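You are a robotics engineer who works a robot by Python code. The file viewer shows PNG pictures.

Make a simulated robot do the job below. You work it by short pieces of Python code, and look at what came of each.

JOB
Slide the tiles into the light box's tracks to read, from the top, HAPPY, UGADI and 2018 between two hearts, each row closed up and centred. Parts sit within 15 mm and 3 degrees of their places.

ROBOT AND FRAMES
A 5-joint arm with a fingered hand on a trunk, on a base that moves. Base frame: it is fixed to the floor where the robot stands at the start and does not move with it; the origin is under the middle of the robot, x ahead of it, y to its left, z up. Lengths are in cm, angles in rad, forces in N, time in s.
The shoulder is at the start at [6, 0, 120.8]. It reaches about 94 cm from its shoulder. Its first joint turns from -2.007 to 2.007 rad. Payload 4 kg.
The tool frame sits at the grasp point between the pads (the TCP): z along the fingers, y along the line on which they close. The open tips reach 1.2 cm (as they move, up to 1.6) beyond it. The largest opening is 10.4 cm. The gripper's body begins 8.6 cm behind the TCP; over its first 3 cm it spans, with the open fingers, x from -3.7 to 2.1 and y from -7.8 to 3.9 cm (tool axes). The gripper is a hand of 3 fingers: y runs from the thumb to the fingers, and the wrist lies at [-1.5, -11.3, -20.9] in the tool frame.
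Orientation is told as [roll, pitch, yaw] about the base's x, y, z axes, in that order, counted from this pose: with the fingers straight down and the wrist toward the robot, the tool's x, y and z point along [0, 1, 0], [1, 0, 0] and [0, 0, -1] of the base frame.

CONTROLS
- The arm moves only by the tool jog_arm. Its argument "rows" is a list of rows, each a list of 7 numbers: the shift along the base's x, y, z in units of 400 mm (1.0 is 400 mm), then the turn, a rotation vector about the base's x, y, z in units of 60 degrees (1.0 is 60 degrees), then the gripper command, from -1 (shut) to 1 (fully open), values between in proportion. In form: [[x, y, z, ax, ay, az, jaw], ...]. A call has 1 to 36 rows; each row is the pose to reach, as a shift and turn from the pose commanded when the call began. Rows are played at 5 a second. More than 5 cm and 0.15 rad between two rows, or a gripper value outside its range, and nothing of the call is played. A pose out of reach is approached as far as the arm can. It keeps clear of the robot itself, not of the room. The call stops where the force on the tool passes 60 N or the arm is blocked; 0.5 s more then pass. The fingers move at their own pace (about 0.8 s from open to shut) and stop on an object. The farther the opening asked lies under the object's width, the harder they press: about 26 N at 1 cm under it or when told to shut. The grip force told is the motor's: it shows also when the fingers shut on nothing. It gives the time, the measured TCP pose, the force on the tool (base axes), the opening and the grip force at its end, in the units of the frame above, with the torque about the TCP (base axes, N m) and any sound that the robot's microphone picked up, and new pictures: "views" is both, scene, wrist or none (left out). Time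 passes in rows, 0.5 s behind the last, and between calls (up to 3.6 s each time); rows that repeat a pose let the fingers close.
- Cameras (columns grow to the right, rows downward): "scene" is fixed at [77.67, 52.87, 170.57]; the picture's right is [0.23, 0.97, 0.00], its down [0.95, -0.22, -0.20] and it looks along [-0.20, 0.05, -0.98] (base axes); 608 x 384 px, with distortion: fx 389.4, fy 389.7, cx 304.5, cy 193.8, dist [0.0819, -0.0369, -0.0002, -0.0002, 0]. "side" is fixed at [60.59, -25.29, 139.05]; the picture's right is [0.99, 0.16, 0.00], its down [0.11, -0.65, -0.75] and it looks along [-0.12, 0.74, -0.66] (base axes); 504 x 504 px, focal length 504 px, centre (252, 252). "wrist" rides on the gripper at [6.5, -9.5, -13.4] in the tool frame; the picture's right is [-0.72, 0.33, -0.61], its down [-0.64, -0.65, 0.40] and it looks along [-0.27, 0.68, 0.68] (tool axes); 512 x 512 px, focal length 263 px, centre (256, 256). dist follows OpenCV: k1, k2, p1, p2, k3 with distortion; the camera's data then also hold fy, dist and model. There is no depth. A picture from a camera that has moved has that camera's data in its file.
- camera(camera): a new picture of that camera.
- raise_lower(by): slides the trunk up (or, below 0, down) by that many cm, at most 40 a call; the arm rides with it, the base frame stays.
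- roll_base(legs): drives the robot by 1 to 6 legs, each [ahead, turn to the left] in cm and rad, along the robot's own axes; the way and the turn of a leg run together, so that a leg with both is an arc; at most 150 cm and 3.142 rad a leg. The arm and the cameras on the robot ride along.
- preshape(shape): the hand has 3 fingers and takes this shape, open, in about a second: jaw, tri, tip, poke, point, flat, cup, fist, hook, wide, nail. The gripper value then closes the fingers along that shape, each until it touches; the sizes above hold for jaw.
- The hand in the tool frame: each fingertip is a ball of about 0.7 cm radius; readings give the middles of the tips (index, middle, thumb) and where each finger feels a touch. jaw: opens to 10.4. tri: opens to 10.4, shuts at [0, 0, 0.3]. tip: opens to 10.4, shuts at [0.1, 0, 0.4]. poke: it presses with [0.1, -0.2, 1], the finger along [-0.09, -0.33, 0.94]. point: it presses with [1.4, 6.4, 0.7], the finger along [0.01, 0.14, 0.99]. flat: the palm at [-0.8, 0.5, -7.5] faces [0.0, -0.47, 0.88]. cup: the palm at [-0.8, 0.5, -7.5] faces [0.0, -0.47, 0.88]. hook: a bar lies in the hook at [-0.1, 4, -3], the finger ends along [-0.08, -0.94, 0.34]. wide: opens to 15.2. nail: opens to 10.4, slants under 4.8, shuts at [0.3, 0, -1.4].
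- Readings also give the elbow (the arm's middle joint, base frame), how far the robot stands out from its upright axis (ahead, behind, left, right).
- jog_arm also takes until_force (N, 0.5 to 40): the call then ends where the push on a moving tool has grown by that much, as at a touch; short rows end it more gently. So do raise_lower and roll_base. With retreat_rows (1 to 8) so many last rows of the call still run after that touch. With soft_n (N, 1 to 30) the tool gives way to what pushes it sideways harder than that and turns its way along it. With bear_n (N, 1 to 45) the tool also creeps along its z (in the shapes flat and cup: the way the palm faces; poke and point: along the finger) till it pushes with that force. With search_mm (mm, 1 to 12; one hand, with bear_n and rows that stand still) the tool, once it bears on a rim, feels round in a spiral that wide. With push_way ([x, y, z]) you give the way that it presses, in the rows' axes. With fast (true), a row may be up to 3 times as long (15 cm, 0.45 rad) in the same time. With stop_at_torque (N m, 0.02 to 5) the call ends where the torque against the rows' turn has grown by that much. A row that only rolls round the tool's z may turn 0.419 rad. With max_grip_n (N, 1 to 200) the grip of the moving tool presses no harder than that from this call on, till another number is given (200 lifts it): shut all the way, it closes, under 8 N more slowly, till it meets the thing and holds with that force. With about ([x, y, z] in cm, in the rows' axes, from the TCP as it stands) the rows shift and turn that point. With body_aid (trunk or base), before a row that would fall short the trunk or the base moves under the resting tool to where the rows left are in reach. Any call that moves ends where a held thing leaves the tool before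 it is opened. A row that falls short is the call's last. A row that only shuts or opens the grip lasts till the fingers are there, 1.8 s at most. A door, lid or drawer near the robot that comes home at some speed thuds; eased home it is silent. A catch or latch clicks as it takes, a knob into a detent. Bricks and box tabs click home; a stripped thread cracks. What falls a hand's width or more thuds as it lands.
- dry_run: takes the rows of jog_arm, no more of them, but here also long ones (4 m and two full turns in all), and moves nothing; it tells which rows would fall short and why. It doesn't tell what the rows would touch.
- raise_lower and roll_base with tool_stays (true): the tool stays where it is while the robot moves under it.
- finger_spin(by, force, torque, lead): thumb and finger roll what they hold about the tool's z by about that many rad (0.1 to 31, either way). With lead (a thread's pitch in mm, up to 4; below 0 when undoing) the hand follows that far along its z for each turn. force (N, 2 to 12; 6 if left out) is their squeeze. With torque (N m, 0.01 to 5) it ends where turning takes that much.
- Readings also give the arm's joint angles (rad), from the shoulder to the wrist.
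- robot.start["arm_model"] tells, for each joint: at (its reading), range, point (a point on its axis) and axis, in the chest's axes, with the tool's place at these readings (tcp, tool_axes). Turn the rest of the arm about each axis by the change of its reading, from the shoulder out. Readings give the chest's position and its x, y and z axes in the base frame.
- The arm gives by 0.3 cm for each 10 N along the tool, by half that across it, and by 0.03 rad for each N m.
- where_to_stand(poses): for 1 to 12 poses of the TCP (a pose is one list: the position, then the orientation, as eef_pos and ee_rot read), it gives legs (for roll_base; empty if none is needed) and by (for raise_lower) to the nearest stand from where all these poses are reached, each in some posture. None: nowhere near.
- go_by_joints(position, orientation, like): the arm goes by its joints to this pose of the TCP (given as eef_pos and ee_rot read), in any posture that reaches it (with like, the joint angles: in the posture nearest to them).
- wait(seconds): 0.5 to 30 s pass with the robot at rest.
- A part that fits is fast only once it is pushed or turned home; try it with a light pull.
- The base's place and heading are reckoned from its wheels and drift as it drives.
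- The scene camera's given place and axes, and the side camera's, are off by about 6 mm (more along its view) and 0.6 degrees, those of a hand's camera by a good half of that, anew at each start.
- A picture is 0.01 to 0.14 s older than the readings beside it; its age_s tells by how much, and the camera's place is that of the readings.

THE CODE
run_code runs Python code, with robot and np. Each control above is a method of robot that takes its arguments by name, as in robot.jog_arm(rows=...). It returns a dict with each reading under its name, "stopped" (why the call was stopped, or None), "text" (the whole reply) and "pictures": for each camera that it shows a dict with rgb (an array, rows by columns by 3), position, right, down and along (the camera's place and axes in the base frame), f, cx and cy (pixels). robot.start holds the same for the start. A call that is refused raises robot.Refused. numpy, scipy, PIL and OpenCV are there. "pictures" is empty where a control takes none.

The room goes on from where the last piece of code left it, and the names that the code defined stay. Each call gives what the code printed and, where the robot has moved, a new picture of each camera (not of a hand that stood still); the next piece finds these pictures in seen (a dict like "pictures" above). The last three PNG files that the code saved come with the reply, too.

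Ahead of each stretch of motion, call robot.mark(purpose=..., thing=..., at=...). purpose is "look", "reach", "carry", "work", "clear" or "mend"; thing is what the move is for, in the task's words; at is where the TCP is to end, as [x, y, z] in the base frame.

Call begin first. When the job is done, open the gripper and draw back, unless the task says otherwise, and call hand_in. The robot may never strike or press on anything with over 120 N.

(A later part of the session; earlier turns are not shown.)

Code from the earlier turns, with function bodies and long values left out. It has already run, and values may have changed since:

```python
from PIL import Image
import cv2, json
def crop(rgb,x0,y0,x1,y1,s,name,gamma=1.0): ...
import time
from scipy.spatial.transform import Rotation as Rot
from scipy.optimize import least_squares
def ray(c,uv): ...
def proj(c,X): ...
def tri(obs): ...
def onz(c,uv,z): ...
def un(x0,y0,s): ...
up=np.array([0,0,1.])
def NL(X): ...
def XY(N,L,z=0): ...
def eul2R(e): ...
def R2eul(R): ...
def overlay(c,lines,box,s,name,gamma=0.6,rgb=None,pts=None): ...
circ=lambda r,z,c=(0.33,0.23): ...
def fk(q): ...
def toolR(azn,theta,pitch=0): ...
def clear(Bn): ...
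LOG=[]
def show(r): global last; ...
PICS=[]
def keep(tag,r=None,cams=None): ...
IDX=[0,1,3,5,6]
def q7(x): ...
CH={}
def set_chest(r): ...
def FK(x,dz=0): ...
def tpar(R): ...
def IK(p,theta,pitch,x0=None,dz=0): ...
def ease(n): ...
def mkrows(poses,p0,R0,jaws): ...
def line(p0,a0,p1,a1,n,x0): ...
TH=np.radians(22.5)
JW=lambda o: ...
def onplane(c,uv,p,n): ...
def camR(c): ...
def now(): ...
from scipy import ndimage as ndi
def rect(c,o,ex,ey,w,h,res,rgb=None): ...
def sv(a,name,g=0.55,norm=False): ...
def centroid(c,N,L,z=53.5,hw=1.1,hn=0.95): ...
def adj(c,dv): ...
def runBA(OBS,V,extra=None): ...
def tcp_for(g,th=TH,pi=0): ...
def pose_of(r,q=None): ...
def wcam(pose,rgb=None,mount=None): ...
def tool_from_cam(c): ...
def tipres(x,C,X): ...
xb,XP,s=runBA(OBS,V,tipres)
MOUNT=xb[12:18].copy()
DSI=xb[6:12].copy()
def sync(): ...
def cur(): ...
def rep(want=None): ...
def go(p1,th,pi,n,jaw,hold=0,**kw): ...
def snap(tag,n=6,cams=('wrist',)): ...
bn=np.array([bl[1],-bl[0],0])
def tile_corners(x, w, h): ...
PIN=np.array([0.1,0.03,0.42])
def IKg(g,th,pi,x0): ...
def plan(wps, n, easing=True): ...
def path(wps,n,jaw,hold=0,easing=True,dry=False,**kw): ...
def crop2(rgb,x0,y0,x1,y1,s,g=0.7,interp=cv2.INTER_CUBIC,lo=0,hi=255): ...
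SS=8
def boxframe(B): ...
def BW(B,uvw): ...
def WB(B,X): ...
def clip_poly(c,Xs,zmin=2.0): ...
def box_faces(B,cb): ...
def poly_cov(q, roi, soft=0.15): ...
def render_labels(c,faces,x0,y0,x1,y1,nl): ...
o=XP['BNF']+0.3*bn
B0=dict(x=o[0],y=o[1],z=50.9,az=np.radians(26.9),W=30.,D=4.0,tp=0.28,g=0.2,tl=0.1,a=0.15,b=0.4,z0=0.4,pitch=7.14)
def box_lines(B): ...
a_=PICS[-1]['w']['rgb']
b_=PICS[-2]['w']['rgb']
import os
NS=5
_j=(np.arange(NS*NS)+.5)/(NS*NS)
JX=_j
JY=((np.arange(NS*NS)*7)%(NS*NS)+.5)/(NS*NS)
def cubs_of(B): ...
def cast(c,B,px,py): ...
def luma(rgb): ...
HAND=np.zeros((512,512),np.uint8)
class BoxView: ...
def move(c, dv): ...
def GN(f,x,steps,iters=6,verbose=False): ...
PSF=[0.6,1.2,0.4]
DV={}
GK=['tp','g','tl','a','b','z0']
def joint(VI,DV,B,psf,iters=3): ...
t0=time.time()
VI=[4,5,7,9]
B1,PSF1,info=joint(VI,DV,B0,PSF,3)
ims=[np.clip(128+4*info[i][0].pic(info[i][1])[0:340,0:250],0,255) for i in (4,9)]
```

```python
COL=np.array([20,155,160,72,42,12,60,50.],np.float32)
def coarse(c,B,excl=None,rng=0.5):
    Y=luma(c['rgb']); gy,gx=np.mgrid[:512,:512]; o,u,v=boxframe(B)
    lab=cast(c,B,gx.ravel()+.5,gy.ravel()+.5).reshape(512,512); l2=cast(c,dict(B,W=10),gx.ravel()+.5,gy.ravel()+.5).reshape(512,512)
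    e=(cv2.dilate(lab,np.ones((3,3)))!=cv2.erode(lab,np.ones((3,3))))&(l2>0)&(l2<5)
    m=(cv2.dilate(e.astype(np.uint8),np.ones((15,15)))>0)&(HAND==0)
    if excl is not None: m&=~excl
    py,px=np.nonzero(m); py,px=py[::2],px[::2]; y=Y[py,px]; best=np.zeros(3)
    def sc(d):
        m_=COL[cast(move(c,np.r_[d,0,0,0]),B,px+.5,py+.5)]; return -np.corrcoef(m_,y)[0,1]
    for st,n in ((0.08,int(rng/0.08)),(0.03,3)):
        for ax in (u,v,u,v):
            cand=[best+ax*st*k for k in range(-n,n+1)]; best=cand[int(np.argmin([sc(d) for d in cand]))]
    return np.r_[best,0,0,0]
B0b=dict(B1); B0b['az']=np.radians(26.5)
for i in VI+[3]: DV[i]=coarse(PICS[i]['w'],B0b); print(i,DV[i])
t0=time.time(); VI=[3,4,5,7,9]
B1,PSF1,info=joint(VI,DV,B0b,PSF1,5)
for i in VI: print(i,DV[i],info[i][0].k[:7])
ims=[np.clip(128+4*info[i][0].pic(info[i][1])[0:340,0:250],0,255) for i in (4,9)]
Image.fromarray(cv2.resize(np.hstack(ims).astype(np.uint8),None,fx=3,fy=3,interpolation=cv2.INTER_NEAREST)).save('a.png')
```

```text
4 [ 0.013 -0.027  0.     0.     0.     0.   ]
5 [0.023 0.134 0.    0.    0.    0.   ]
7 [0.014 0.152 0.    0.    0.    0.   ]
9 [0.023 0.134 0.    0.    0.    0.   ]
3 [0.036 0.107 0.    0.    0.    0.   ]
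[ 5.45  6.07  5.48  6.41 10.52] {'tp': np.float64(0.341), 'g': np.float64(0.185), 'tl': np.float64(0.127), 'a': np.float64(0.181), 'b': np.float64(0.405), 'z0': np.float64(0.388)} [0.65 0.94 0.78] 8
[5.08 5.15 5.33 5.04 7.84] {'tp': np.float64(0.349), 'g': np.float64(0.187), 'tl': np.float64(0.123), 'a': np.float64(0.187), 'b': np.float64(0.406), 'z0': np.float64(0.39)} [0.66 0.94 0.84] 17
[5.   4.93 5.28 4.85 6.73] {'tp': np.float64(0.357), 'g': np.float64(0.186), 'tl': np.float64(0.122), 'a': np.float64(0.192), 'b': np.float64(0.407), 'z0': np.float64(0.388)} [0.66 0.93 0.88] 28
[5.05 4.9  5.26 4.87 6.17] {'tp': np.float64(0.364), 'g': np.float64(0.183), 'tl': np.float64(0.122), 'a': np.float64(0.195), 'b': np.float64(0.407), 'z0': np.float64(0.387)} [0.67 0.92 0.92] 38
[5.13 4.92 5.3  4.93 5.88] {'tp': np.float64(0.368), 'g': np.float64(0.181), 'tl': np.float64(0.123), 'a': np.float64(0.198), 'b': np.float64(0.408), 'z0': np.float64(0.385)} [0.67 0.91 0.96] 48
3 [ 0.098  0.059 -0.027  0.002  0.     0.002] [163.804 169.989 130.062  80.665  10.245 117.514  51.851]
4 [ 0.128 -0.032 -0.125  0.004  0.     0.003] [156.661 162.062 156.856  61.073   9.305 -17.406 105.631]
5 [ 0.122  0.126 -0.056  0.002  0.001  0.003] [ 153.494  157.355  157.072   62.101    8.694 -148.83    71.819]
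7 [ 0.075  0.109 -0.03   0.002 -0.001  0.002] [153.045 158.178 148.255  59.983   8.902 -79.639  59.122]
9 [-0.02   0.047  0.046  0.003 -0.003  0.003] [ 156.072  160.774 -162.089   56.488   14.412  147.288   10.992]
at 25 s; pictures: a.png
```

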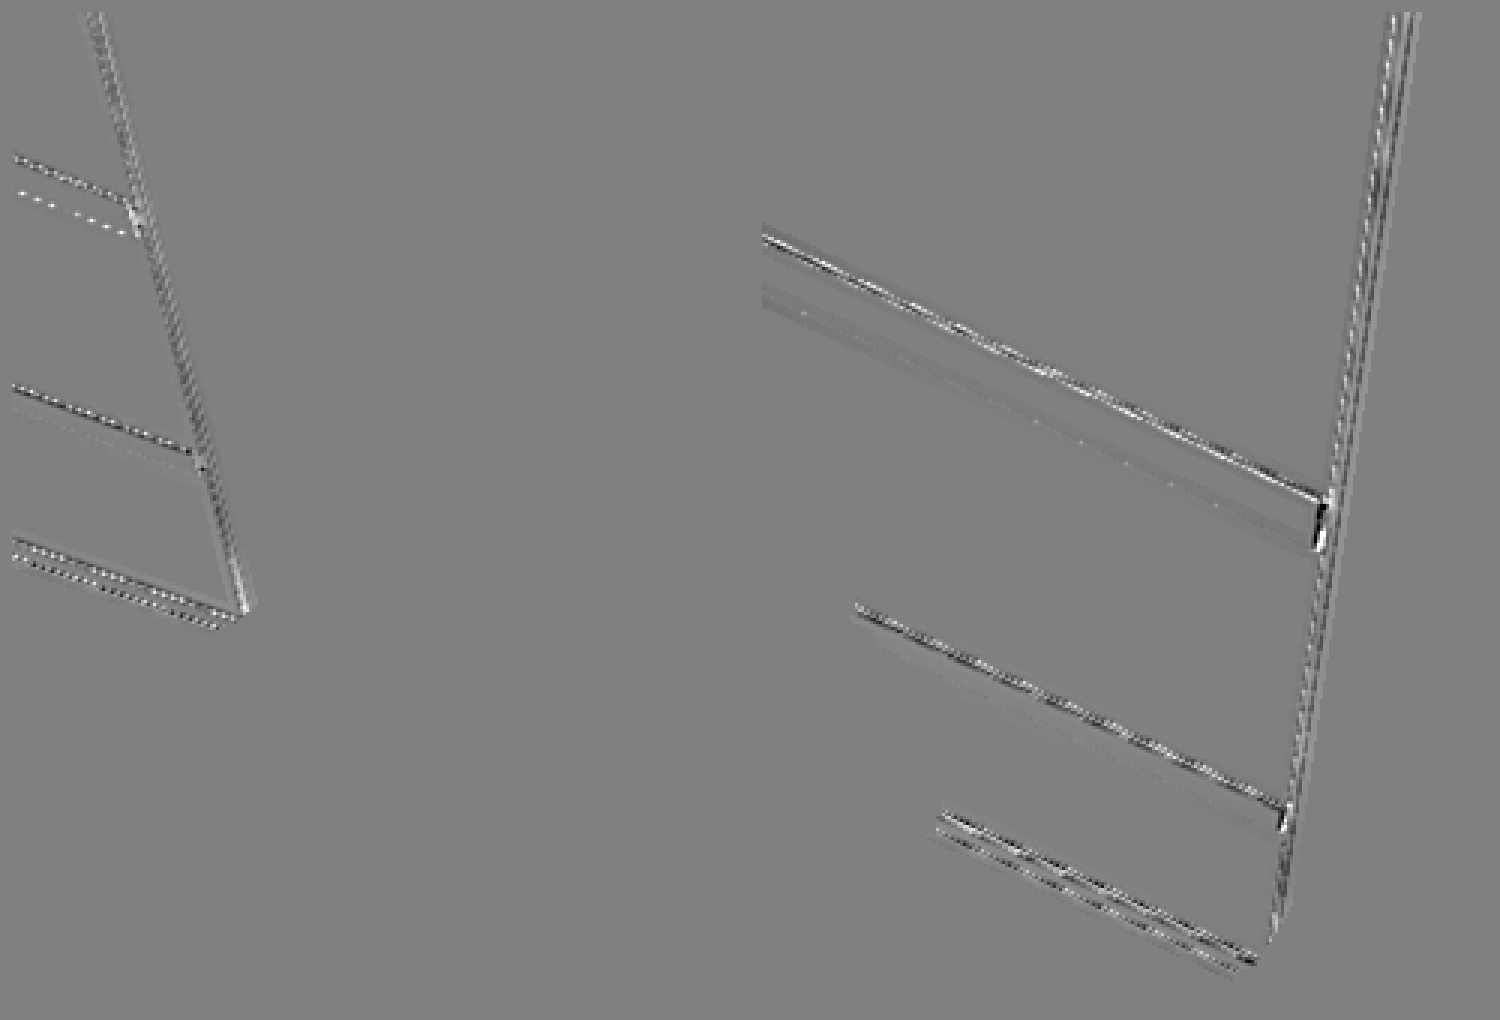

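```python
def basis(s,c,B,psf):
    lab=cast(c,B,s.px,s.py).reshape(-1,NS*NS); cols=[]
    for l in ((1,),(2,),(3,),(4,7),(5,),(6,)):
        im=np.zeros((s.y1-s.y0,s.x1-s.x0),np.float32); im[s.by-s.y0,s.bx-s.x0]=np.isin(lab,l).mean(1)
        a=cv2.GaussianBlur(im,(7,7),psf[0]); a=a+psf[2]*(a-cv2.GaussianBlur(a,(7,7),psf[1]))
        cols.append(a[s.my-s.y0,s.mx-s.x0])
    A=np.stack(cols,1); br=A[:,[0]]+A[:,[1]]; gx=s.gx[:,None]; gy=s.gy[:,None]
    return np.hstack([A,br*gx,br*gy,br*gy**2,A[:,[2]]*gy,A[:,[2]]*gy**2,A[:,[3]]*gy,A[:,[4]]*gy]).astype(np.float64)
BoxView.basis=basis
t0=time.time()
B1,PSF1,info=joint(VI,DV,B1,PSF1,5)
for i in VI: print(i,DV[i],info[i][0].k[:7])
def cmp(i,x0,y0,x1,y1,s=14):
    bv,r,_=info[i]; Y=bv.Y; M=Y+bv.pic(r)
    return np.vstack([cv2.resize(np.clip(a[y0:y1,x0:x1]*1.4,0,255).astype(np.uint8),None,fx=s,fy=s,interpolation=cv2.INTER_NEAREST) for a in (Y,M)])
Image.fromarray(np.hstack([cmp(9,180,158,206,192),cmp(9,166,258,192,292),cmp(4,34,58,60,92),cmp(5,44,90,70,124)])).save('a.png')
```

```text
[5.89 5.46 5.83 5.35 7.13] {'tp': np.float64(0.36), 'g': np.float64(0.179), 'tl': np.float64(0.13), 'a': np.float64(0.192), 'b': np.float64(0.403), 'z0': np.float64(0.392)} [0.66 0.87 0.96] 13
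[5.52 5.24 5.66 5.13 6.57] {'tp': np.float64(0.356), 'g': np.float64(0.177), 'tl': np.float64(0.134), 'a': np.float64(0.189), 'b': np.float64(0.401), 'z0': np.float64(0.395)} [0.66 0.86 0.98] 27
[5.38 5.14 5.6  5.06 6.44] {'tp': np.float64(0.354), 'g': np.float64(0.176), 'tl': np.float64(0.135), 'a': np.float64(0.185), 'b': np.float64(0.401), 'z0': np.float64(0.397)} [0.66 0.85 1.01] 44
[5.31 5.09 5.59 4.99 6.42] {'tp': np.float64(0.352), 'g': np.float64(0.176), 'tl': np.float64(0.136), 'a': np.float64(0.182), 'b': np.float64(0.4), 'z0': np.float64(0.398)} [0.67 0.84 1.03] 60
[5.24 5.05 5.56 4.97 6.44] {'tp': np.float64(0.351), 'g': np.float64(0.177), 'tl': np.float64(0.136), 'a': np.float64(0.18), 'b': np.float64(0.4), 'z0': np.float64(0.4)} [0.67 0.83 1.06] 73
3 [ 0.122  0.002 -0.049  0.003  0.001  0.003] [163.53  170.405  78.204  80.317   9.883  41.496   0.407]
4 [ 0.154 -0.045 -0.118  0.004  0.001  0.004] [157.255 161.887  75.19   70.932   9.196  36.809  -1.171]
5 [ 0.146  0.109 -0.045  0.002  0.002  0.004] [154.23  157.162  74.214  71.222   8.339  34.39   -1.286]
7 [ 0.105  0.097 -0.012  0.002 -0.     0.004] [153.706 158.184  73.979  69.466   8.901  35.19   -1.274]
9 [-0.044  0.     0.069  0.004 -0.003  0.005] [155.352 161.151  73.629  55.66   15.107  35.633  -2.685]
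at 25 s; pictures: a.png
```

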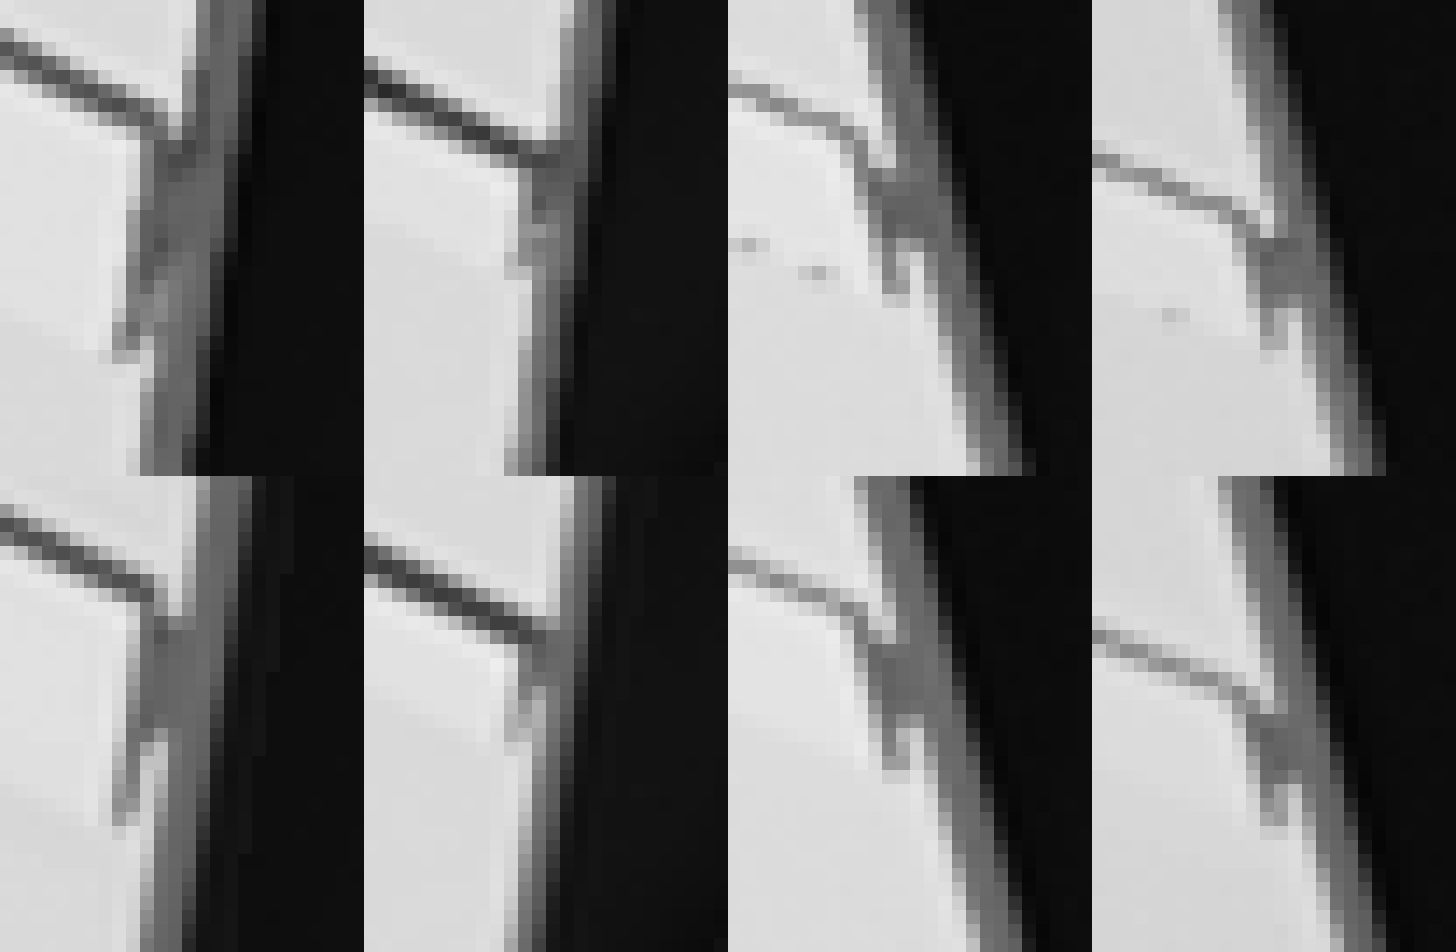

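```python
B1=dict(B1); B1.update(tp=0.35,g=0.178,tl=0.133,a=0.18,b=0.4,z0=0.4)
def fused_pose(h):
    # mean of the three independent pose readings
    p1,R1=h['pose']; p2=h['pos']-R1@np.array([0.05,-0.03,0.07]); R2=eul2R(h['rot']); p3,R3=tool_from_cam(h['cams']['wrist'])
    return (p1+p2+p3)/3, Rot.from_matrix([R1,R2,R3]).mean().as_matrix()
def cam_in_box(c,B):
    o,u,v=boxframe(B); M=np.stack([u,v,up]); return M@(c['position']-o), M@camR(c)
REL={i:cam_in_box(move(PICS[i]['w'],DV[i]),B1) for i in VI}
def f(x):
    B=dict(B1,x=x[0],y=x[1],z=x[2],az=x[3]); r=[]
    for i in VI:
        c=wcam(fused_pose(PICS[i]),None,x[5:11]); p,R=cam_in_box(c,B)
        r+=list((p-REL[i][0]*x[4])/(0.07 if i!=3 else .15))+list(Rot.from_matrix((R.T@REL[i][1])).as_rotvec()/(0.0015 if i!=3 else .003))
    return np.r_[r,(x[5:11]-MOUNT)/[.07,.07,.12,.002,.002,.002]]
s=least_squares(f,np.r_[B1['x'],B1['y'],B1['z'],B1['az'],1,MOUNT]); print(NL(s.x[:3]),np.degrees(s.x[3]),'scale',s.x[4],s.x[5:],np.sqrt(np.diag(np.linalg.inv(s.jac.T@s.jac)))); print(s.fun[:30].reshape(-1,6))
from scipy.special import erf
def profile(Y,q0,q1,hw=4.,excl=None):
    e=q1-q0; n=np.hypot(*e); e=e/n; nr=np.array([-e[1],e[0]])
    lo=np.floor(np.minimum(q0,q1)-hw-1).astype(int); hi=np.ceil(np.maximum(q0,q1)+hw+1).astype(int)
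    gy,gx=np.mgrid[lo[1]:hi[1],lo[0]:hi[0]]; d=np.stack([gx+.5-q0[0],gy+.5-q0[1]],-1); a=d@e; s=d@nr
    m=(a>0)&(a<n)&(abs(s)<hw)
    if excl is not None: m&=~excl[gy,gx]
    return a[m]/n,s[m],Y[gy[m],gx[m]],nr,n
def fit_edge(Y,q0,q1,ridge,hw=3.5,excl=None):
    a,s,y,nr,n=profile(Y,q0,q1,hw,excl)
    if y.ndim==1: y=y[:,None]
    ac=a.mean(); 
    def f(x):
        d=s-x[0]-x[1]*(a-ac); cols=[np.ones_like(a),a,a*a,a**3,erf(d/0.9)]
        if ridge: cols+=[np.exp(-d*d/(2*.62**2))-0.25*np.exp(-d*d/(2*1.2**2))]
        A=np.stack(cols,1); k=np.linalg.lstsq(A,y,rcond=None)[0]; f.k=k; return (A@k-y).ravel()
    b=min([(np.sum(f([o,0])**2),o) for o in np.arange(-1.6,1.7,.2)])[1]
    sol=least_squares(f,[b,0],loss='soft_l1',f_scale=2.); x=sol.x; f(x)
    sd=np.sqrt(np.diag(np.linalg.inv(sol.jac.T@sol.jac+1e-6*np.eye(2)))*np.mean(sol.fun**2))*1.5
    a0,a1=ac-a.std(),ac+a.std()
    return [q0+(q1-q0)*t_+nr*(x[0]+x[1]*(t_-ac)) for t_ in (a0,a1)],np.hypot(sd[0],sd[1]*a.std()),f.k[4:].ravel()
sc12=un(185,270,12); TL,BL,BR=[np.array(sc12(*q)) for q in [(305,122),(112,698),(592,878)]]
TRv=np.array(sc12(630,255)); RRv=np.array(sc12(690,715))
for i in (8,9):
  W=PICS[i]['w']['rgb']; Y=luma(W); Bc=W[...,2]
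  for nm,a,b,rd in [('left',TL+(BL-TL)*.03,BL+(TL-BL)*.03,1),('right',RRv,BR+(RRv-BR)*.08,1),('top',TL+(TRv-TL)*.1,TRv,0),('bot',BL+(BR-BL)*.06,BR+(BL-BR)*.06,0)]:
    print(i,nm,fit_edge(Y,a,b,rd,2.6 if rd else 3.5),fit_edge(W,a,b,rd,2.6 if rd else 3.5)[:2])
```

```text
[92.468 57.582 50.771] 26.300796909354162 scale 1.005426146152079 [ 0.07   0.009  0.235  0.004  0.001 -0.002] [0.118 0.12  0.145 0.002 0.004 0.07  0.07  0.12  0.001 0.001 0.001]
[[ 0.682  0.543 -0.267 -0.382 -0.438  0.621]
 [ 1.501  0.547  0.604  0.6   -1.251  0.346]
 [-0.98  -1.44   0.612 -0.759 -0.908  0.447]
 [-0.837  0.373 -0.578 -1.337  0.46  -0.024]
 [-0.001  0.267 -0.513  2.329  1.486 -0.39 ]]
8 left ([array([206.727, 291.18 ]), array([197.928, 317.44 ])], np.float64(0.06419026139679736), array([-1.992, 11.102])) ([array([206.727, 291.18 ]), array([197.928, 317.44 ])], np.float64(0.0360326718281812))
8 right ([array([240.814, 332.202]), array([236.361, 339.211])], np.float64(0.04545866423185073), array([ 2.162, 13.018])) ([array([240.826, 332.209]), array([236.371, 339.217])], np.float64(0.027331882737764567))
8 top ([array([218.047, 283.776]), array([232.3  , 289.386])], np.float64(0.1210917225587225), array([2.308])) ([array([218.053, 283.763]), array([232.312, 289.357])], np.float64(0.05767958924942118))
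8 bot ([array([204.197, 331.877]), array([224.545, 339.175])], np.float64(1.011980956668409), array([-0.366])) ([array([204.247, 331.742]), array([224.506, 339.278])], np.float64(0.1979778556695651))
9 left ([array([206.727, 291.18 ]), array([197.928, 317.44 ])], np.float64(0.060365765868301585), array([-2.196, 11.9  ])) ([array([206.727, 291.18 ]), array([197.928, 317.44 ])], np.float64(0.033945378359209515))
9 right ([array([240.816, 332.203]), array([236.344, 339.201])], np.float64(0.04507829197579815), array([ 2.064, 13.708])) ([array([240.826, 332.209]), array([236.355, 339.207])], np.float64(0.027365948754774463))
9 top ([array([218.035, 283.806]), array([232.32 , 289.338])], np.float64(0.11591987591473256), array([2.278])) ([array([218.045, 283.781]), array([232.324, 289.327])], np.float64(0.05451726337715441))
9 bot ([array([204.164, 331.966]), array([224.548, 339.168])], np.float64(0.8790531197466548), array([-0.413])) ([array([204.204, 331.858]), array([224.508, 339.273])], np.float64(0.1814023845513864))
at 25 s; pictures: none, as the robot has not moved
```

```python
MOUNT=s.x[5:11].copy(); BOX=dict(B1,x=s.x[0],y=s.x[1],z=s.x[2],az=s.x[3])
def fit_edge(Y,q0,q1,ridge,hw=3.5,excl=None,rng=1.6):
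    a,s,y,nr,n=profile(Y,q0,q1,hw,excl)
    if len(a)<25: return None
    if y.ndim==1: y=y[:,None]
    ac=a.mean(); 
    def f(x):
        d=s-(x[0]-5)-(x[1]-5)*(a-ac); cols=[np.ones_like(a),a,a*a,a**3,erf(d/0.9)]
        if ridge: cols+=[np.exp(-d*d/(2*.62**2))-0.25*np.exp(-d*d/(2*1.2**2))]
        A=np.stack(cols,1); k=np.linalg.lstsq(A,y,rcond=None)[0]; f.k=k; return (A@k-y).ravel()
    b=min([(np.sum(f([o+5,5+t_])**2),o,t_) for o in np.arange(-rng,rng+.1,.25) for t_ in (-1.5,0,1.5)])
    sol=least_squares(f,[b[1]+5,b[2]+5],loss='soft_l1',f_scale=2.); f(sol.x); x=sol.x-5
    sd=np.sqrt(np.diag(np.linalg.inv(sol.jac.T@sol.jac+1e-6*np.eye(2)))*np.mean(sol.fun**2))*2
    a0,a1=ac-a.std(),ac+a.std()
    return [q0+(q1-q0)*t_+nr*(x[0]+x[1]*(t_-ac)) for t_ in (a0,a1)],np.hypot(sd[0],sd[1]*a.std()),f.k[4:].mean(1)
TW,THt,TT=3.4,6.6,0.1
Rnom=toolR(0,TH).T@np.array([[0,1,0],[1,0,0],[0,0,1.]]).T   # columns: tile left, normal, up in tool frame (left-handed order is fine here)
CT=lambda: wcam((np.zeros(3),np.eye(3)),None,MOUNT)
def tile_axes(x):
    # x: yaw, pitch, roll (rad) from nominal, grip from right edge, grip from top, plane offset
    l,n,u=Rnom.T
    R=Rot.from_rotvec(u*x[0]).as_matrix()@Rot.from_rotvec(-l*x[1]).as_matrix()@Rot.from_rotvec(n*x[2]).as_matrix()
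    l,n,u=R@l,R@n,R@u
    return PIN-x[3]*l+x[4]*u+x[5]*n,l,n,u
def tile_pts(x,w=None,h=None):
    w=w or TW; h=h or THt; TR,l,n,u=tile_axes(x)
    return np.array([TR+w*l,TR+w*l-h*u,TR-h*u,TR]),n   # TL,BL,BR,TR on mid-plane
def tile_edges(x,w=None,h=None):
    C,n=tile_pts(x,w,h)
    return {'left':(C[0],C[1]),'right':(C[3],C[2]),'top':(C[0]+n*TT/2,C[3]+n*TT/2),'bot':(C[1]-n*TT/2,C[2]-n*TT/2)}
def linedist(c,e,q):
    a,b=proj(c,e); d=(b-a)/np.hypot(*(b-a)); return (q-a)@np.array([-d[1],d[0]])
def solve_tile(E,x0,w=None,h=None,sp=0.03,free_h=False):
    c=CT()
    def f(x):
        ed=tile_edges(x,w,x[6] if free_h else h); r=[]
        for k,(qs,sd,_) in E.items(): r+=[linedist(c,ed[k],q)/np.hypot(sd,0.04) for q in qs]
        return np.r_[r,x[5]/sp,x[:3]/0.3]
    s=least_squares(f,np.r_[x0[:6],6.6] if free_h else x0[:6]); return s.x,s.fun,np.sqrt(np.diag(np.linalg.inv(s.jac.T@s.jac)))
W=PICS[9]['w']['rgb']; E={}
for nm,a,b,rd in [('left',TL+(BL-TL)*.03,BL+(TL-BL)*.03,1),('right',RRv,BR+(RRv-BR)*.08,1),('top',TL+(TRv-TL)*.1,TRv,0),('bot',BL+(BR-BL)*.06,BR+(BL-BR)*.06,0)]:
    E[nm]=fit_edge(W,a,b,rd,2.6 if rd else 3.5); print(nm,E[nm])
x0=np.array([.12,0,0,.7,1.4,0])
for w in (3.35,3.4,3.45):
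  for h in (6.5,6.6,6.7):
    x,r,sd=solve_tile(E,x0,w,h,sp=0.2); print(w,h,np.degrees(x[:3]),x[3:],np.round(r@r,2),np.degrees(sd[:3]),sd[3:])
```

```text
left ([array([206.736, 291.183]), array([197.94 , 317.444])], np.float64(0.044945012962100094), array([-2.494, 12.225]))
right ([array([240.826, 332.209]), array([236.355, 339.207])], np.float64(0.03648794905319031), array([ 2.472, 13.937]))
top ([array([218.045, 283.781]), array([232.324, 289.327])], np.float64(0.07268968293675292), array([2.655]))
bot ([array([204.204, 331.858]), array([224.508, 339.273])], np.float64(0.24186941663884168), array([-0.744]))
3.35 6.5 [ 6.6   -0.977  0.924] [ 0.685  1.476 -0.046] 0.49 [0.471 0.182 0.09 ] [0.004 0.039 0.022]
3.35 6.6 [ 6.61  -0.45   0.943] [ 0.688  1.539 -0.076] 1.66 [0.468 0.179 0.088] [0.004 0.04  0.022]
3.35 6.7 [6.619 0.057 0.96 ] [ 0.69   1.602 -0.106] 3.83 [0.465 0.176 0.086] [0.004 0.04  0.021]
3.4 6.5 [ 6.59  -1.503  0.91 ] [0.722 1.22  0.127] 0.74 [0.474 0.185 0.092] [0.005 0.039 0.023]
3.4 6.6 [ 6.601 -0.964  0.929] [0.724 1.282 0.094] 0.66 [0.471 0.182 0.09 ] [0.005 0.04  0.023]
3.4 6.7 [ 6.611 -0.445  0.947] [0.726 1.344 0.061] 1.59 [0.468 0.179 0.088] [0.005 0.04  0.023]
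3.45 6.5 [ 6.58  -2.031  0.896] [0.758 0.968 0.305] 3.5 [0.478 0.189 0.095] [0.007 0.039 0.025]
3.45 6.6 [ 6.592 -1.48   0.916] [0.76  1.028 0.268] 2.14 [0.474 0.185 0.092] [0.006 0.039 0.024]
3.45 6.7 [ 6.602 -0.95   0.934] [0.763 1.089 0.232] 1.81 [0.471 0.182 0.09 ] [0.006 0.04  0.024]
at 25 s; pictures: none, as the robot has not moved
```

```python
BOX['pitch']=7.16; TW,THt=3.385,6.62
PSF=list(PSF1)
def polymask(q,grow=3):
    m=np.zeros((512,512),np.uint8); cv2.fillPoly(m,[np.round(q).astype(np.int32)],1); return cv2.dilate(m,np.ones((2*grow+1,)*2))>0
def locate(h,excl=None,B=None,do_coarse=True,umax=10,iters=2):
    B=B or BOX; c=wcam(fused_pose(h),h['w']['rgb'],MOUNT); dv=coarse(c,B,excl) if do_coarse else np.zeros(6)
    for rep_ in range(iters):
        bv=BoxView(c['rgb'],move(c,dv),B,excl,umax)
        def f(x):
            r=bv.res(move(c,x),B,PSF); r=r/(1+(r/12)**2)**.25
            return np.r_[r/14,x/[.3,.3,.3,.003,.003,.003]]
        dv,r,J=GN(f,dv,[.015]*3+[.0008]*3,4)
    c2=move(c,dv); ct=CT(); R=camR(c2)@camR(ct).T; p=c2['position']-R@ct['position']
    h['img']=(p,R); h['wi']=c2; pf,Rf=fused_pose(h)
    print('locate: rms %.1f'%(np.sqrt(np.mean(r[:-6]**2))*14),'pinch in box',WB(B,p+R@PIN),'img-fused',WB(B,p+R@PIN)-WB(B,pf+Rf@PIN),'rot',np.degrees(dv[3:]))
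    return p,R
def tile_state(pose,xt,B=None):
    B=B or BOX; p,R=pose; C,n=tile_pts(xt); Cb=WB(B,p+C@R.T); o,u,v=boxframe(B); TR,l,n,uu=tile_axes(xt)
    M=np.stack([u,v,up]); l,n,uu=M@R@l,M@R@n,M@R@uu
    return dict(T=Cb[0],B=Cb[1],BR=Cb[2],TR=Cb[3],P=WB(B,p+R@(PIN+xt[5]*tile_axes(xt)[2])),gamma=np.degrees(np.arcsin(l[2])),yaw=np.degrees(np.arcsin(-l[1])),pitch=np.degrees(np.arcsin(n[2])))
def pst(s): print('  '+'  '.join(f"{k} {np.round(v,3 if k in('T','B','P') else 2)}" for k,v in s.items()))
def measure_tile(h,x0,excl=None,sp=0.04,iters=3,verbose=True,rng=1.6):
    c=CT(); W=h['w']['rgb']; ex=FING|(excl if excl is not None else False); x=np.array(x0)
    for it in range(iters):
        E={}
        for k,e in tile_edges(x).items():
            a,b=proj(c,e); rd=k in('left','right'); n=np.hypot(*(b-a)); m=(1.2 if rd else 2.5)/n
            o=fit_edge(W,a+(b-a)*m,b+(a-b)*m,rd,(2.6 if rd else 3.5)+(rng-1.6 if it==0 else 0),ex,rng if it==0 else 0.8)
            if o is not None: E[k]=o
        x,r,sd=solve_tile(E,x,sp=sp)
    if verbose: print('tile: ypr',np.degrees(x[:3]),'grip',x[3:],'chi2 %.1f'%(r@r),'edge sd',{k:round(float(v[1]),2) for k,v in E.items()})
    return x,E
FING=np.zeros((512,512),np.uint8); cv2.fillPoly(FING,[np.array([[226,312],[228,306],[233,302],[234,294],[241,286],[252,272],[290,225],[330,185],[512,205],[512,512],[440,440],[375,335],[290,352],[270,345],[260,337],[246,331],[234,328],[228,322]])],1); FING=FING>0
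h=PICS[9]; XT,E=measure_tile(h,[.115,-.014,.016,.71,1.36,.04])
TM=polymask(proj(CT(),tile_pts(XT)[0]))
Hi=locate(h,TM); pst(tile_state(Hi,XT))
def tile_lines(pose,xt,col=(255,0,0)):
    C,n=tile_pts(xt); C=pose[0]+C@pose[1].T; return [(C[[0,1,2,3,0]],col)]
# check in the side camera: correct it locally on the box's corner first
cs=adj(PICS[8]['cams']['side'],DSI); cs['rgb']=snap('side_chk',8,('side',))['cams']['side']['rgb']
overlay(cs,box_lines(BOX)+tile_lines(Hi,XT,(0,255,0)),(335,205,375,255),20,'a.png')
overlay(cs,[],(335,205,375,255),20,'b.png')
```

```text
tile: ypr [ 6.748 -0.627  0.976] grip [0.715 1.403 0.018] chi2 1.0 edge sd {'left': 0.05, 'right': 0.04, 'top': 0.08, 'bot': 0.24}
locate: rms 5.1 pinch in box [-4.684  0.199  6.497] img-fused [-0.001  0.069  0.015] rot [ 0.048 -0.22  -0.004]
  T [-2.055 -0.033  7.956]  B [-1.922 -0.09   1.337]  BR [-5.29  0.24  1.27]  TR [-5.42  0.3   7.89]  P [-4.683  0.217  6.497]  gamma 1.2  yaw 5.64  pitch -0.38
at 25 s; pictures: a.png, b.png
```

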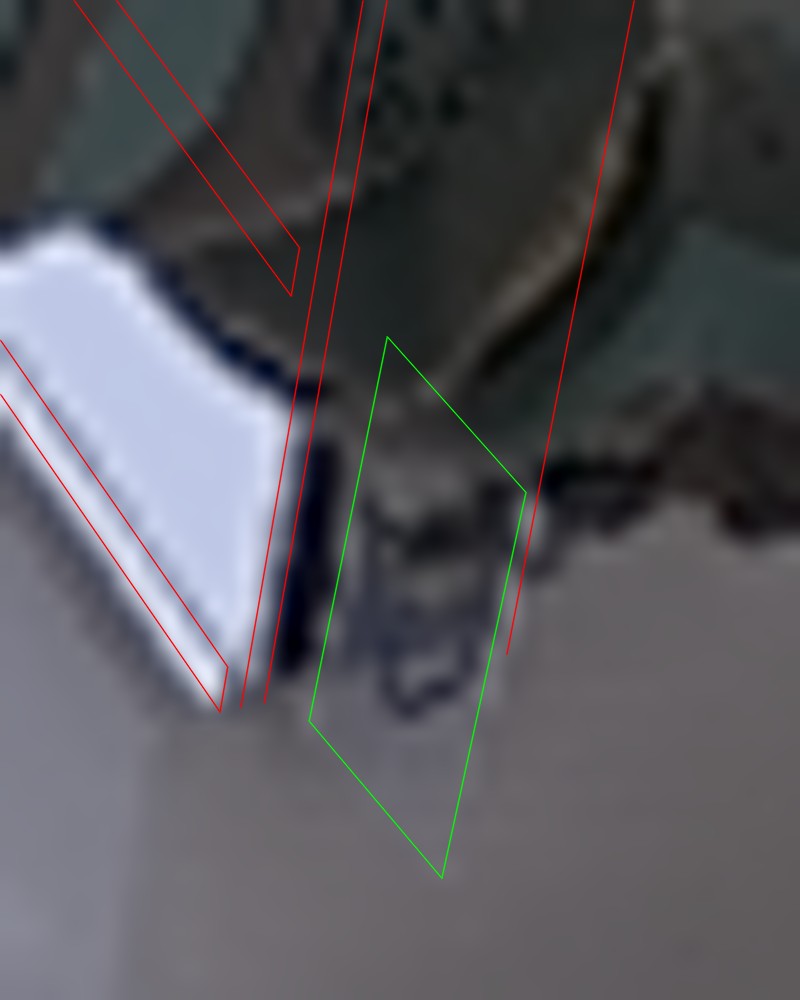

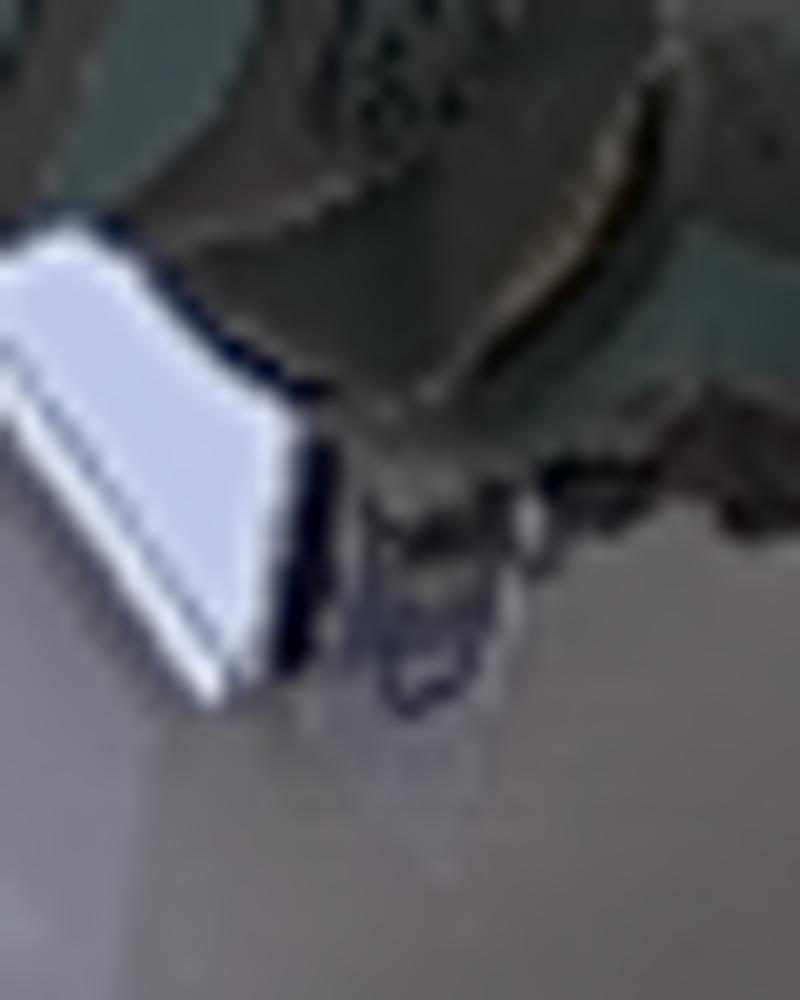

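```python
ST={'XC':None}
def xc_sync(pose):
    sync(); az,th,pi=tpar(pose[1]); ST['XC']=IKg(pose[0]+pose[1]@PIN,th,pi,np.array(last['joint angles'])[IDX])
def virt(Hi):
    # maps model hand poses to picture-true hand poses
    pm,Rm=FK(ST['XC']); dR=Hi[1]@Rm.T; gi=Hi[0]+Hi[1]@PIN; gm=pm+Rm@PIN
    def M(x):
        p,R=FK(x); R2=dR@R; return p+R@PIN-gm+gi-R2@PIN, R2
    return M
def IKt(M,xt,k,x0):
    # k: B.u, B.v, B.w, T.v, gamma
    def f(x):
        s=tile_state(M(x),xt); return np.r_[s['B']-k[:3],s['T'][1]-k[3],(s['gamma']-k[4])*0.2]
    s=least_squares(f,x0); assert np.linalg.norm(s.fun)<0.01; return s.x
def run_x(xs,jaws,**kw):
    p,R=FK(ST['XC']); poses=[FK(x) for x in xs]
    jaws=[jaws]*len(xs) if np.isscalar(jaws) else list(jaws)
    rows=mkrows(poses,p,R,jaws); r=robot.jog_arm(rows=rows,**kw); brief(r); ST['XC']=xs[-1]
    if r['stopped'] is not None: print('STOPPED',r['text'])
    return r
def brief(r):
    global last
    last=r; LOG.append({k:v for k,v in r.items() if k!='pictures'})
    ex={k:r[k] for k in r if k in('mean force','sound','sounds','touch') or k not in KNOWN}
    print('t',r['time'],'stop',r['stopped'],'F',r['force'],'T',r['torque'],'open',r['opening'],r['finger_force'],'tips',r['fingertips'],ex)
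KNOWN=set(LOG[2].keys())|{'pictures'}
def tile_move(Hi,xt,keys,ns,jaw=-1,hold=1,dry=False,**kw):
    M=virt(Hi); x=ST['XC']; s=tile_state(M(x),xt); k0=np.r_[s['B'],s['T'][1],s['gamma']]; xs=[]
    for k1,n in zip(keys,ns):
        k1=np.array(k1,float)
        for u in np.arange(1,n+1)/n: x=IKt(M,xt,k0+(k1-k0)*u,x); xs.append(x)
        k0=k1
        if dry: pst(tile_state(M(x),xt)); print(x,np.degrees(tpar(FK(x)[1])))
    if dry:
        p,R=FK(ST['XC']); print(robot.dry_run(rows=mkrows([FK(x) for x in xs],p,R,[jaw]*len(xs)))['text']); return
    pred=M(xs[-1]); run_x(xs+[xs[-1]]*hold,jaw,**kw); print('planned:'); pst(tile_state(pred,xt)); return pred
def look(tag,xt,n=10,box=(140,240,270,360),s=8,remeasure=False):
    h=snap(tag,n); TM=polymask(proj(CT(),tile_pts(xt)[0]),2); Hi=locate(h,TM); pst(tile_state(Hi,xt))
    return h,Hi
xc_sync(fused_pose(PICS[9]))
keys=[(-0.9,-0.27,1.15,-0.25,6),(0.3,-0.27,1.12,-0.25,6)]
pred=tile_move(Hi,XT,keys,[3,4])
h,Hi=look('h1_corner',XT)
def views(h,Hi,xt,box=(150,250,260,350),s=9,name='a.png'):
    c=h['wi']; overlay(c,box_lines(BOX)[:4]+tile_lines(Hi,xt,(0,255,0)),box,s,'tmp_.png',0.55); a=np.array(Image.open('tmp_.png')); os.remove('tmp_.png')
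    b=crop2(c['rgb'],*box,s,0.55); Image.fromarray(np.hstack([b,a])).save(name)
views(h,Hi,XT,(180,262,260,352),9)
```

```text
t 26.9 stop None F [0.0, 0.1, -0.4] T [-0.01, -0.02, 0.0] open 0.0 6.8 tips [[0.18, 0.61, 0.4], [-0.92, -0.18, -5.86], [0.02, -0.5, 0.23]] {'touch': [[0.12, 0.19, 0.31], None, [0.08, 0.03, 0.27]]}
planned:
  T [-0.392 -0.25   7.704]  B [ 0.3  -0.27  1.12]  BR [-3.06 -0.13  0.77]  TR [-3.76 -0.11  7.35]  P [-2.898 -0.147  6.029]  gamma 6.0  yaw 2.3  pitch 0.07
locate: rms 5.9 pinch in box [-2.894 -0.079  5.983] img-fused [0.012 0.045 0.08 ] rot [ 0.081 -0.234 -0.017]
  T [-0.376 -0.157  7.642]  B [ 0.272 -0.218  1.054]  BR [-3.09 -0.08  0.72]  TR [-3.74 -0.02  7.31]  P [-2.893 -0.06   5.983]  gamma 5.63  yaw 2.35  pitch -0.3
at 27 s; pictures: scene, wrist, side, a.png
```

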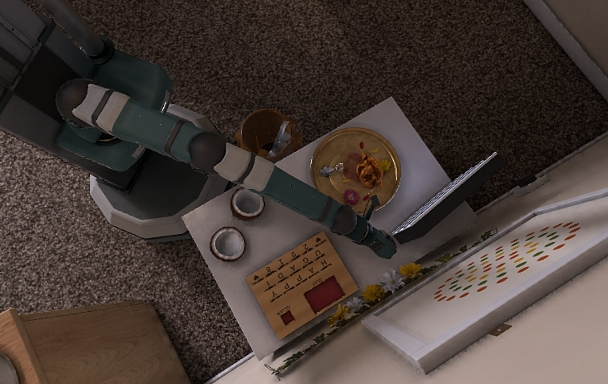

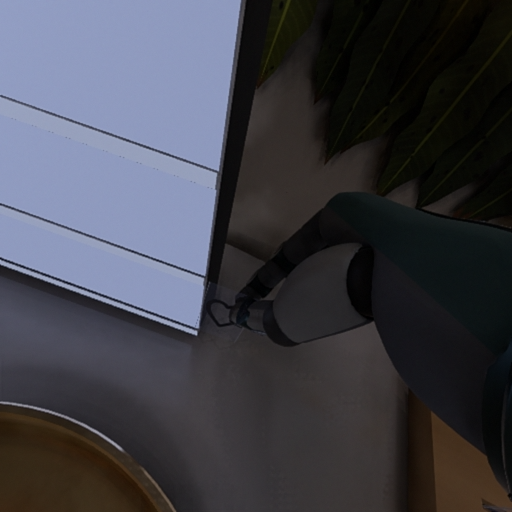

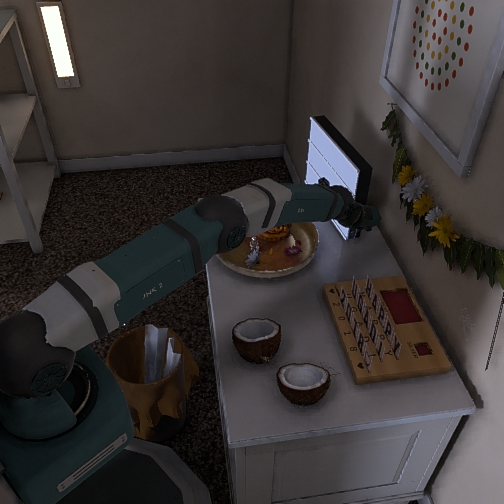

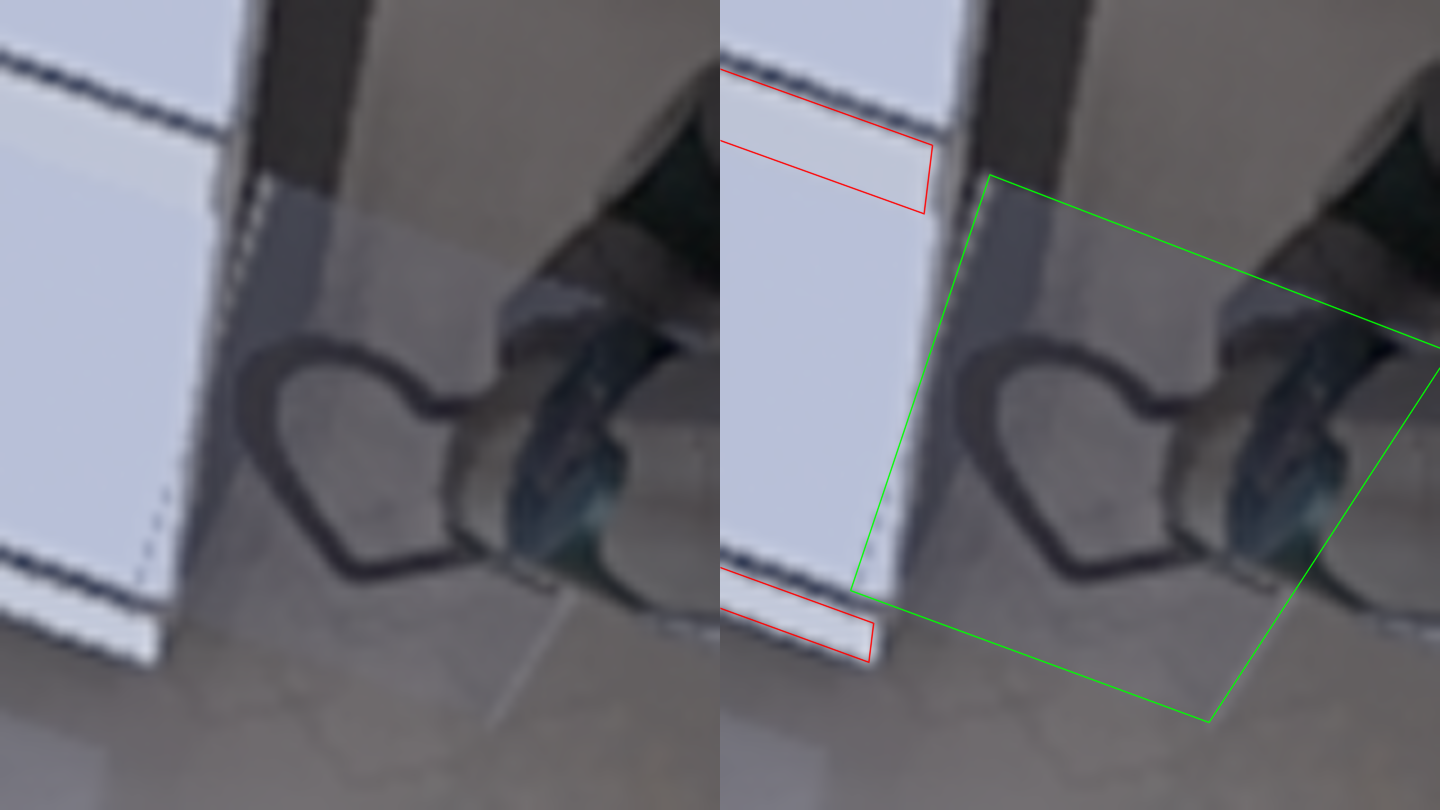

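```python
def shift_between(Ya,Yb,mask):
    my,mx=np.nonzero(mask); A0=Ya[my,mx]
    def f(x):
        b=ndi.map_coordinates(Yb,[my+x[1]-5,mx+x[0]-5],order=3,prefilter=False) if False else ndi.map_coordinates(cb,[my+x[1]-5,mx+x[0]-5],order=3,prefilter=False)
        A=np.stack([b,np.ones_like(b),mx-mx.mean(),my-my.mean()],1); k=np.linalg.lstsq(A,A0,rcond=None)[0]; return A@k-A0
    cb=ndi.spline_filter(Yb.astype(np.float64)); s=least_squares(f,[5,5],loss='soft_l1',f_scale=2,diff_step=0.01); return s.x-5
def boxmask(x0,y0,x1,y1): m=np.zeros((512,512),bool); m[y0:y1,x0:x1]=1; return m
Ya,Yb=luma(PICS[9]['w']['rgb']),luma(h['w']['rgb'])
print('V tip',shift_between(Ya,Yb,boxmask(213,318,228,330)),'lobe',shift_between(Ya,Yb,boxmask(217,297,229,311)),'right edge',shift_between(Ya,Yb,boxmask(231,332,244,346)),'thumb',shift_between(Ya,Yb,boxmask(228,303,262,330)))
print(np.array(last['joint angles'])[IDX]-ST['XC'])
for r in LOG[-6:]: print(r['time'],r['finger_force'])
```

```text
V tip [0.122 0.03 ] lobe [0.305 0.623] right edge [ 0.514 -0.351] thumb [0.057 0.095]
[ 0.001  0.014 -0.029  0.024 -0.003]
17.9 0.0
19.8 8.2
21.6 8.0
24.4 8.3
24.9 8.1
26.9 6.8
at 27 s; pictures: none, as the robot has not moved
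```

```python
print(last['text'])
pf,Rf=fused_pose(h); pm,Rm=FK(ST['XC']); print(WB(BOX,pf+Rf@PIN),WB(BOX,pm+Rm@PIN),WB(BOX,h['pose'][0]+h['pose'][1]@PIN),np.degrees(tpar(Rf)),np.degrees(tpar(Rm)))
print(ST['XC'],CH)
```

```text
time: 26.9
eef_pos: [71.34, 80.51, 56.95]
ee_rot: [0.474, 0.007, 0.383]
force: [0.0, 0.1, -0.4]
torque: [-0.01, -0.02, 0.0]
opening: 0.0
finger_force: 6.8
shape: tip
fingertips: [[0.18, 0.61, 0.4], [-0.92, -0.18, -5.86], [0.02, -0.5, 0.23]]
touch: [[0.12, 0.19, 0.31], -, [0.08, 0.03, 0.27]]
joint angles: [0.014, 1.349, 0.0, 0.67, 0.0, 0.349, 0.714]
elbow: [44.91, 39.23, 86.91]
joints allow a turn about the tool's z of: [0.0, 0.0]
trunk travel left (down, up): [-34.1, 64.9]
robot x, y, heading: [21.04, 7.34, 0.948]
stands out: [91.5, 28.6, 32.6, 32.6]
chest position: [21.35, 7.01, 83.18]
chest axes: [[0.5847, 0.8112, -0.0002], [-0.8112, 0.5847, -0.0001], [0.0, 0.0002, 1.0]]
[-2.905 -0.124  5.903] [-2.898 -0.235  6.014] [-2.947 -0.134  5.881] [21.927 27.176 -0.468] [21.812 27.609 -0.124]
[0.013 1.335 0.699 0.325 0.717] {'R': array([[ 0.585, -0.811, -0.   ],
       [ 0.811,  0.585,  0.   ],
       [-0.   , -0.   ,  1.   ]]), 'p': array([21.35,  7.01, 83.18])}
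at 27 s; pictures: none, as the robot has not moved
```

```python
pred=tile_move(Hi,XT,[(0.33,0.05,1.05,0.03,6)],[2])
h2,Hi=look('h1_press',XT); print(np.array(last['joint angles'])[IDX]-ST['XC'])
def shifts(ha,hb):
    Ya,Yb=luma(ha['w']['rgb']),luma(hb['w']['rgb'])
    print('V tip',shift_between(Ya,Yb,boxmask(213,318,228,330)),'lobe',shift_between(Ya,Yb,boxmask(219,297,229,311)),'thumb',shift_between(Ya,Yb,boxmask(230,305,262,328)))
shifts(h,h2)
views(h2,Hi,XT,(180,262,260,352),9)
```

```text
t 27.6 stop None F [-1.5, -0.3, 0.8] T [-0.03, 0.01, -0.02] open 0.0 7.7 tips [[0.18, 0.61, 0.4], [-0.92, -0.18, -5.86], [0.02, -0.5, 0.23]] {'touch': [[0.1, 0.19, 0.34], None, [0.06, 0.03, 0.27]]}
planned:
  T [-0.363  0.03   7.634]  B [0.33 0.05 1.05]  BR [-3.03  0.19  0.7 ]  TR [-3.73  0.17  7.28]  P [-2.869  0.143  5.959]  gamma 6.0  yaw 2.34  pitch 0.42
locate: rms 5.8 pinch in box [-2.921  0.034  5.986] img-fused [0.009 0.079 0.008] rot [ 0.076 -0.239 -0.057]
  T [-0.413 -0.074  7.658]  B [ 0.274 -0.033  1.074]  BR [-3.09  0.12  0.72]  TR [-3.78  0.08  7.31]  P [-2.92   0.052  5.986]  gamma 5.94  yaw 2.53  pitch 0.62
[ 0.     0.006 -0.013  0.013 -0.008]
V tip [-0.458  1.095] lobe [-0.256  0.736] thumb [-0.114  0.056]
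at 28 s; pictures: scene, wrist, side, a.png
```

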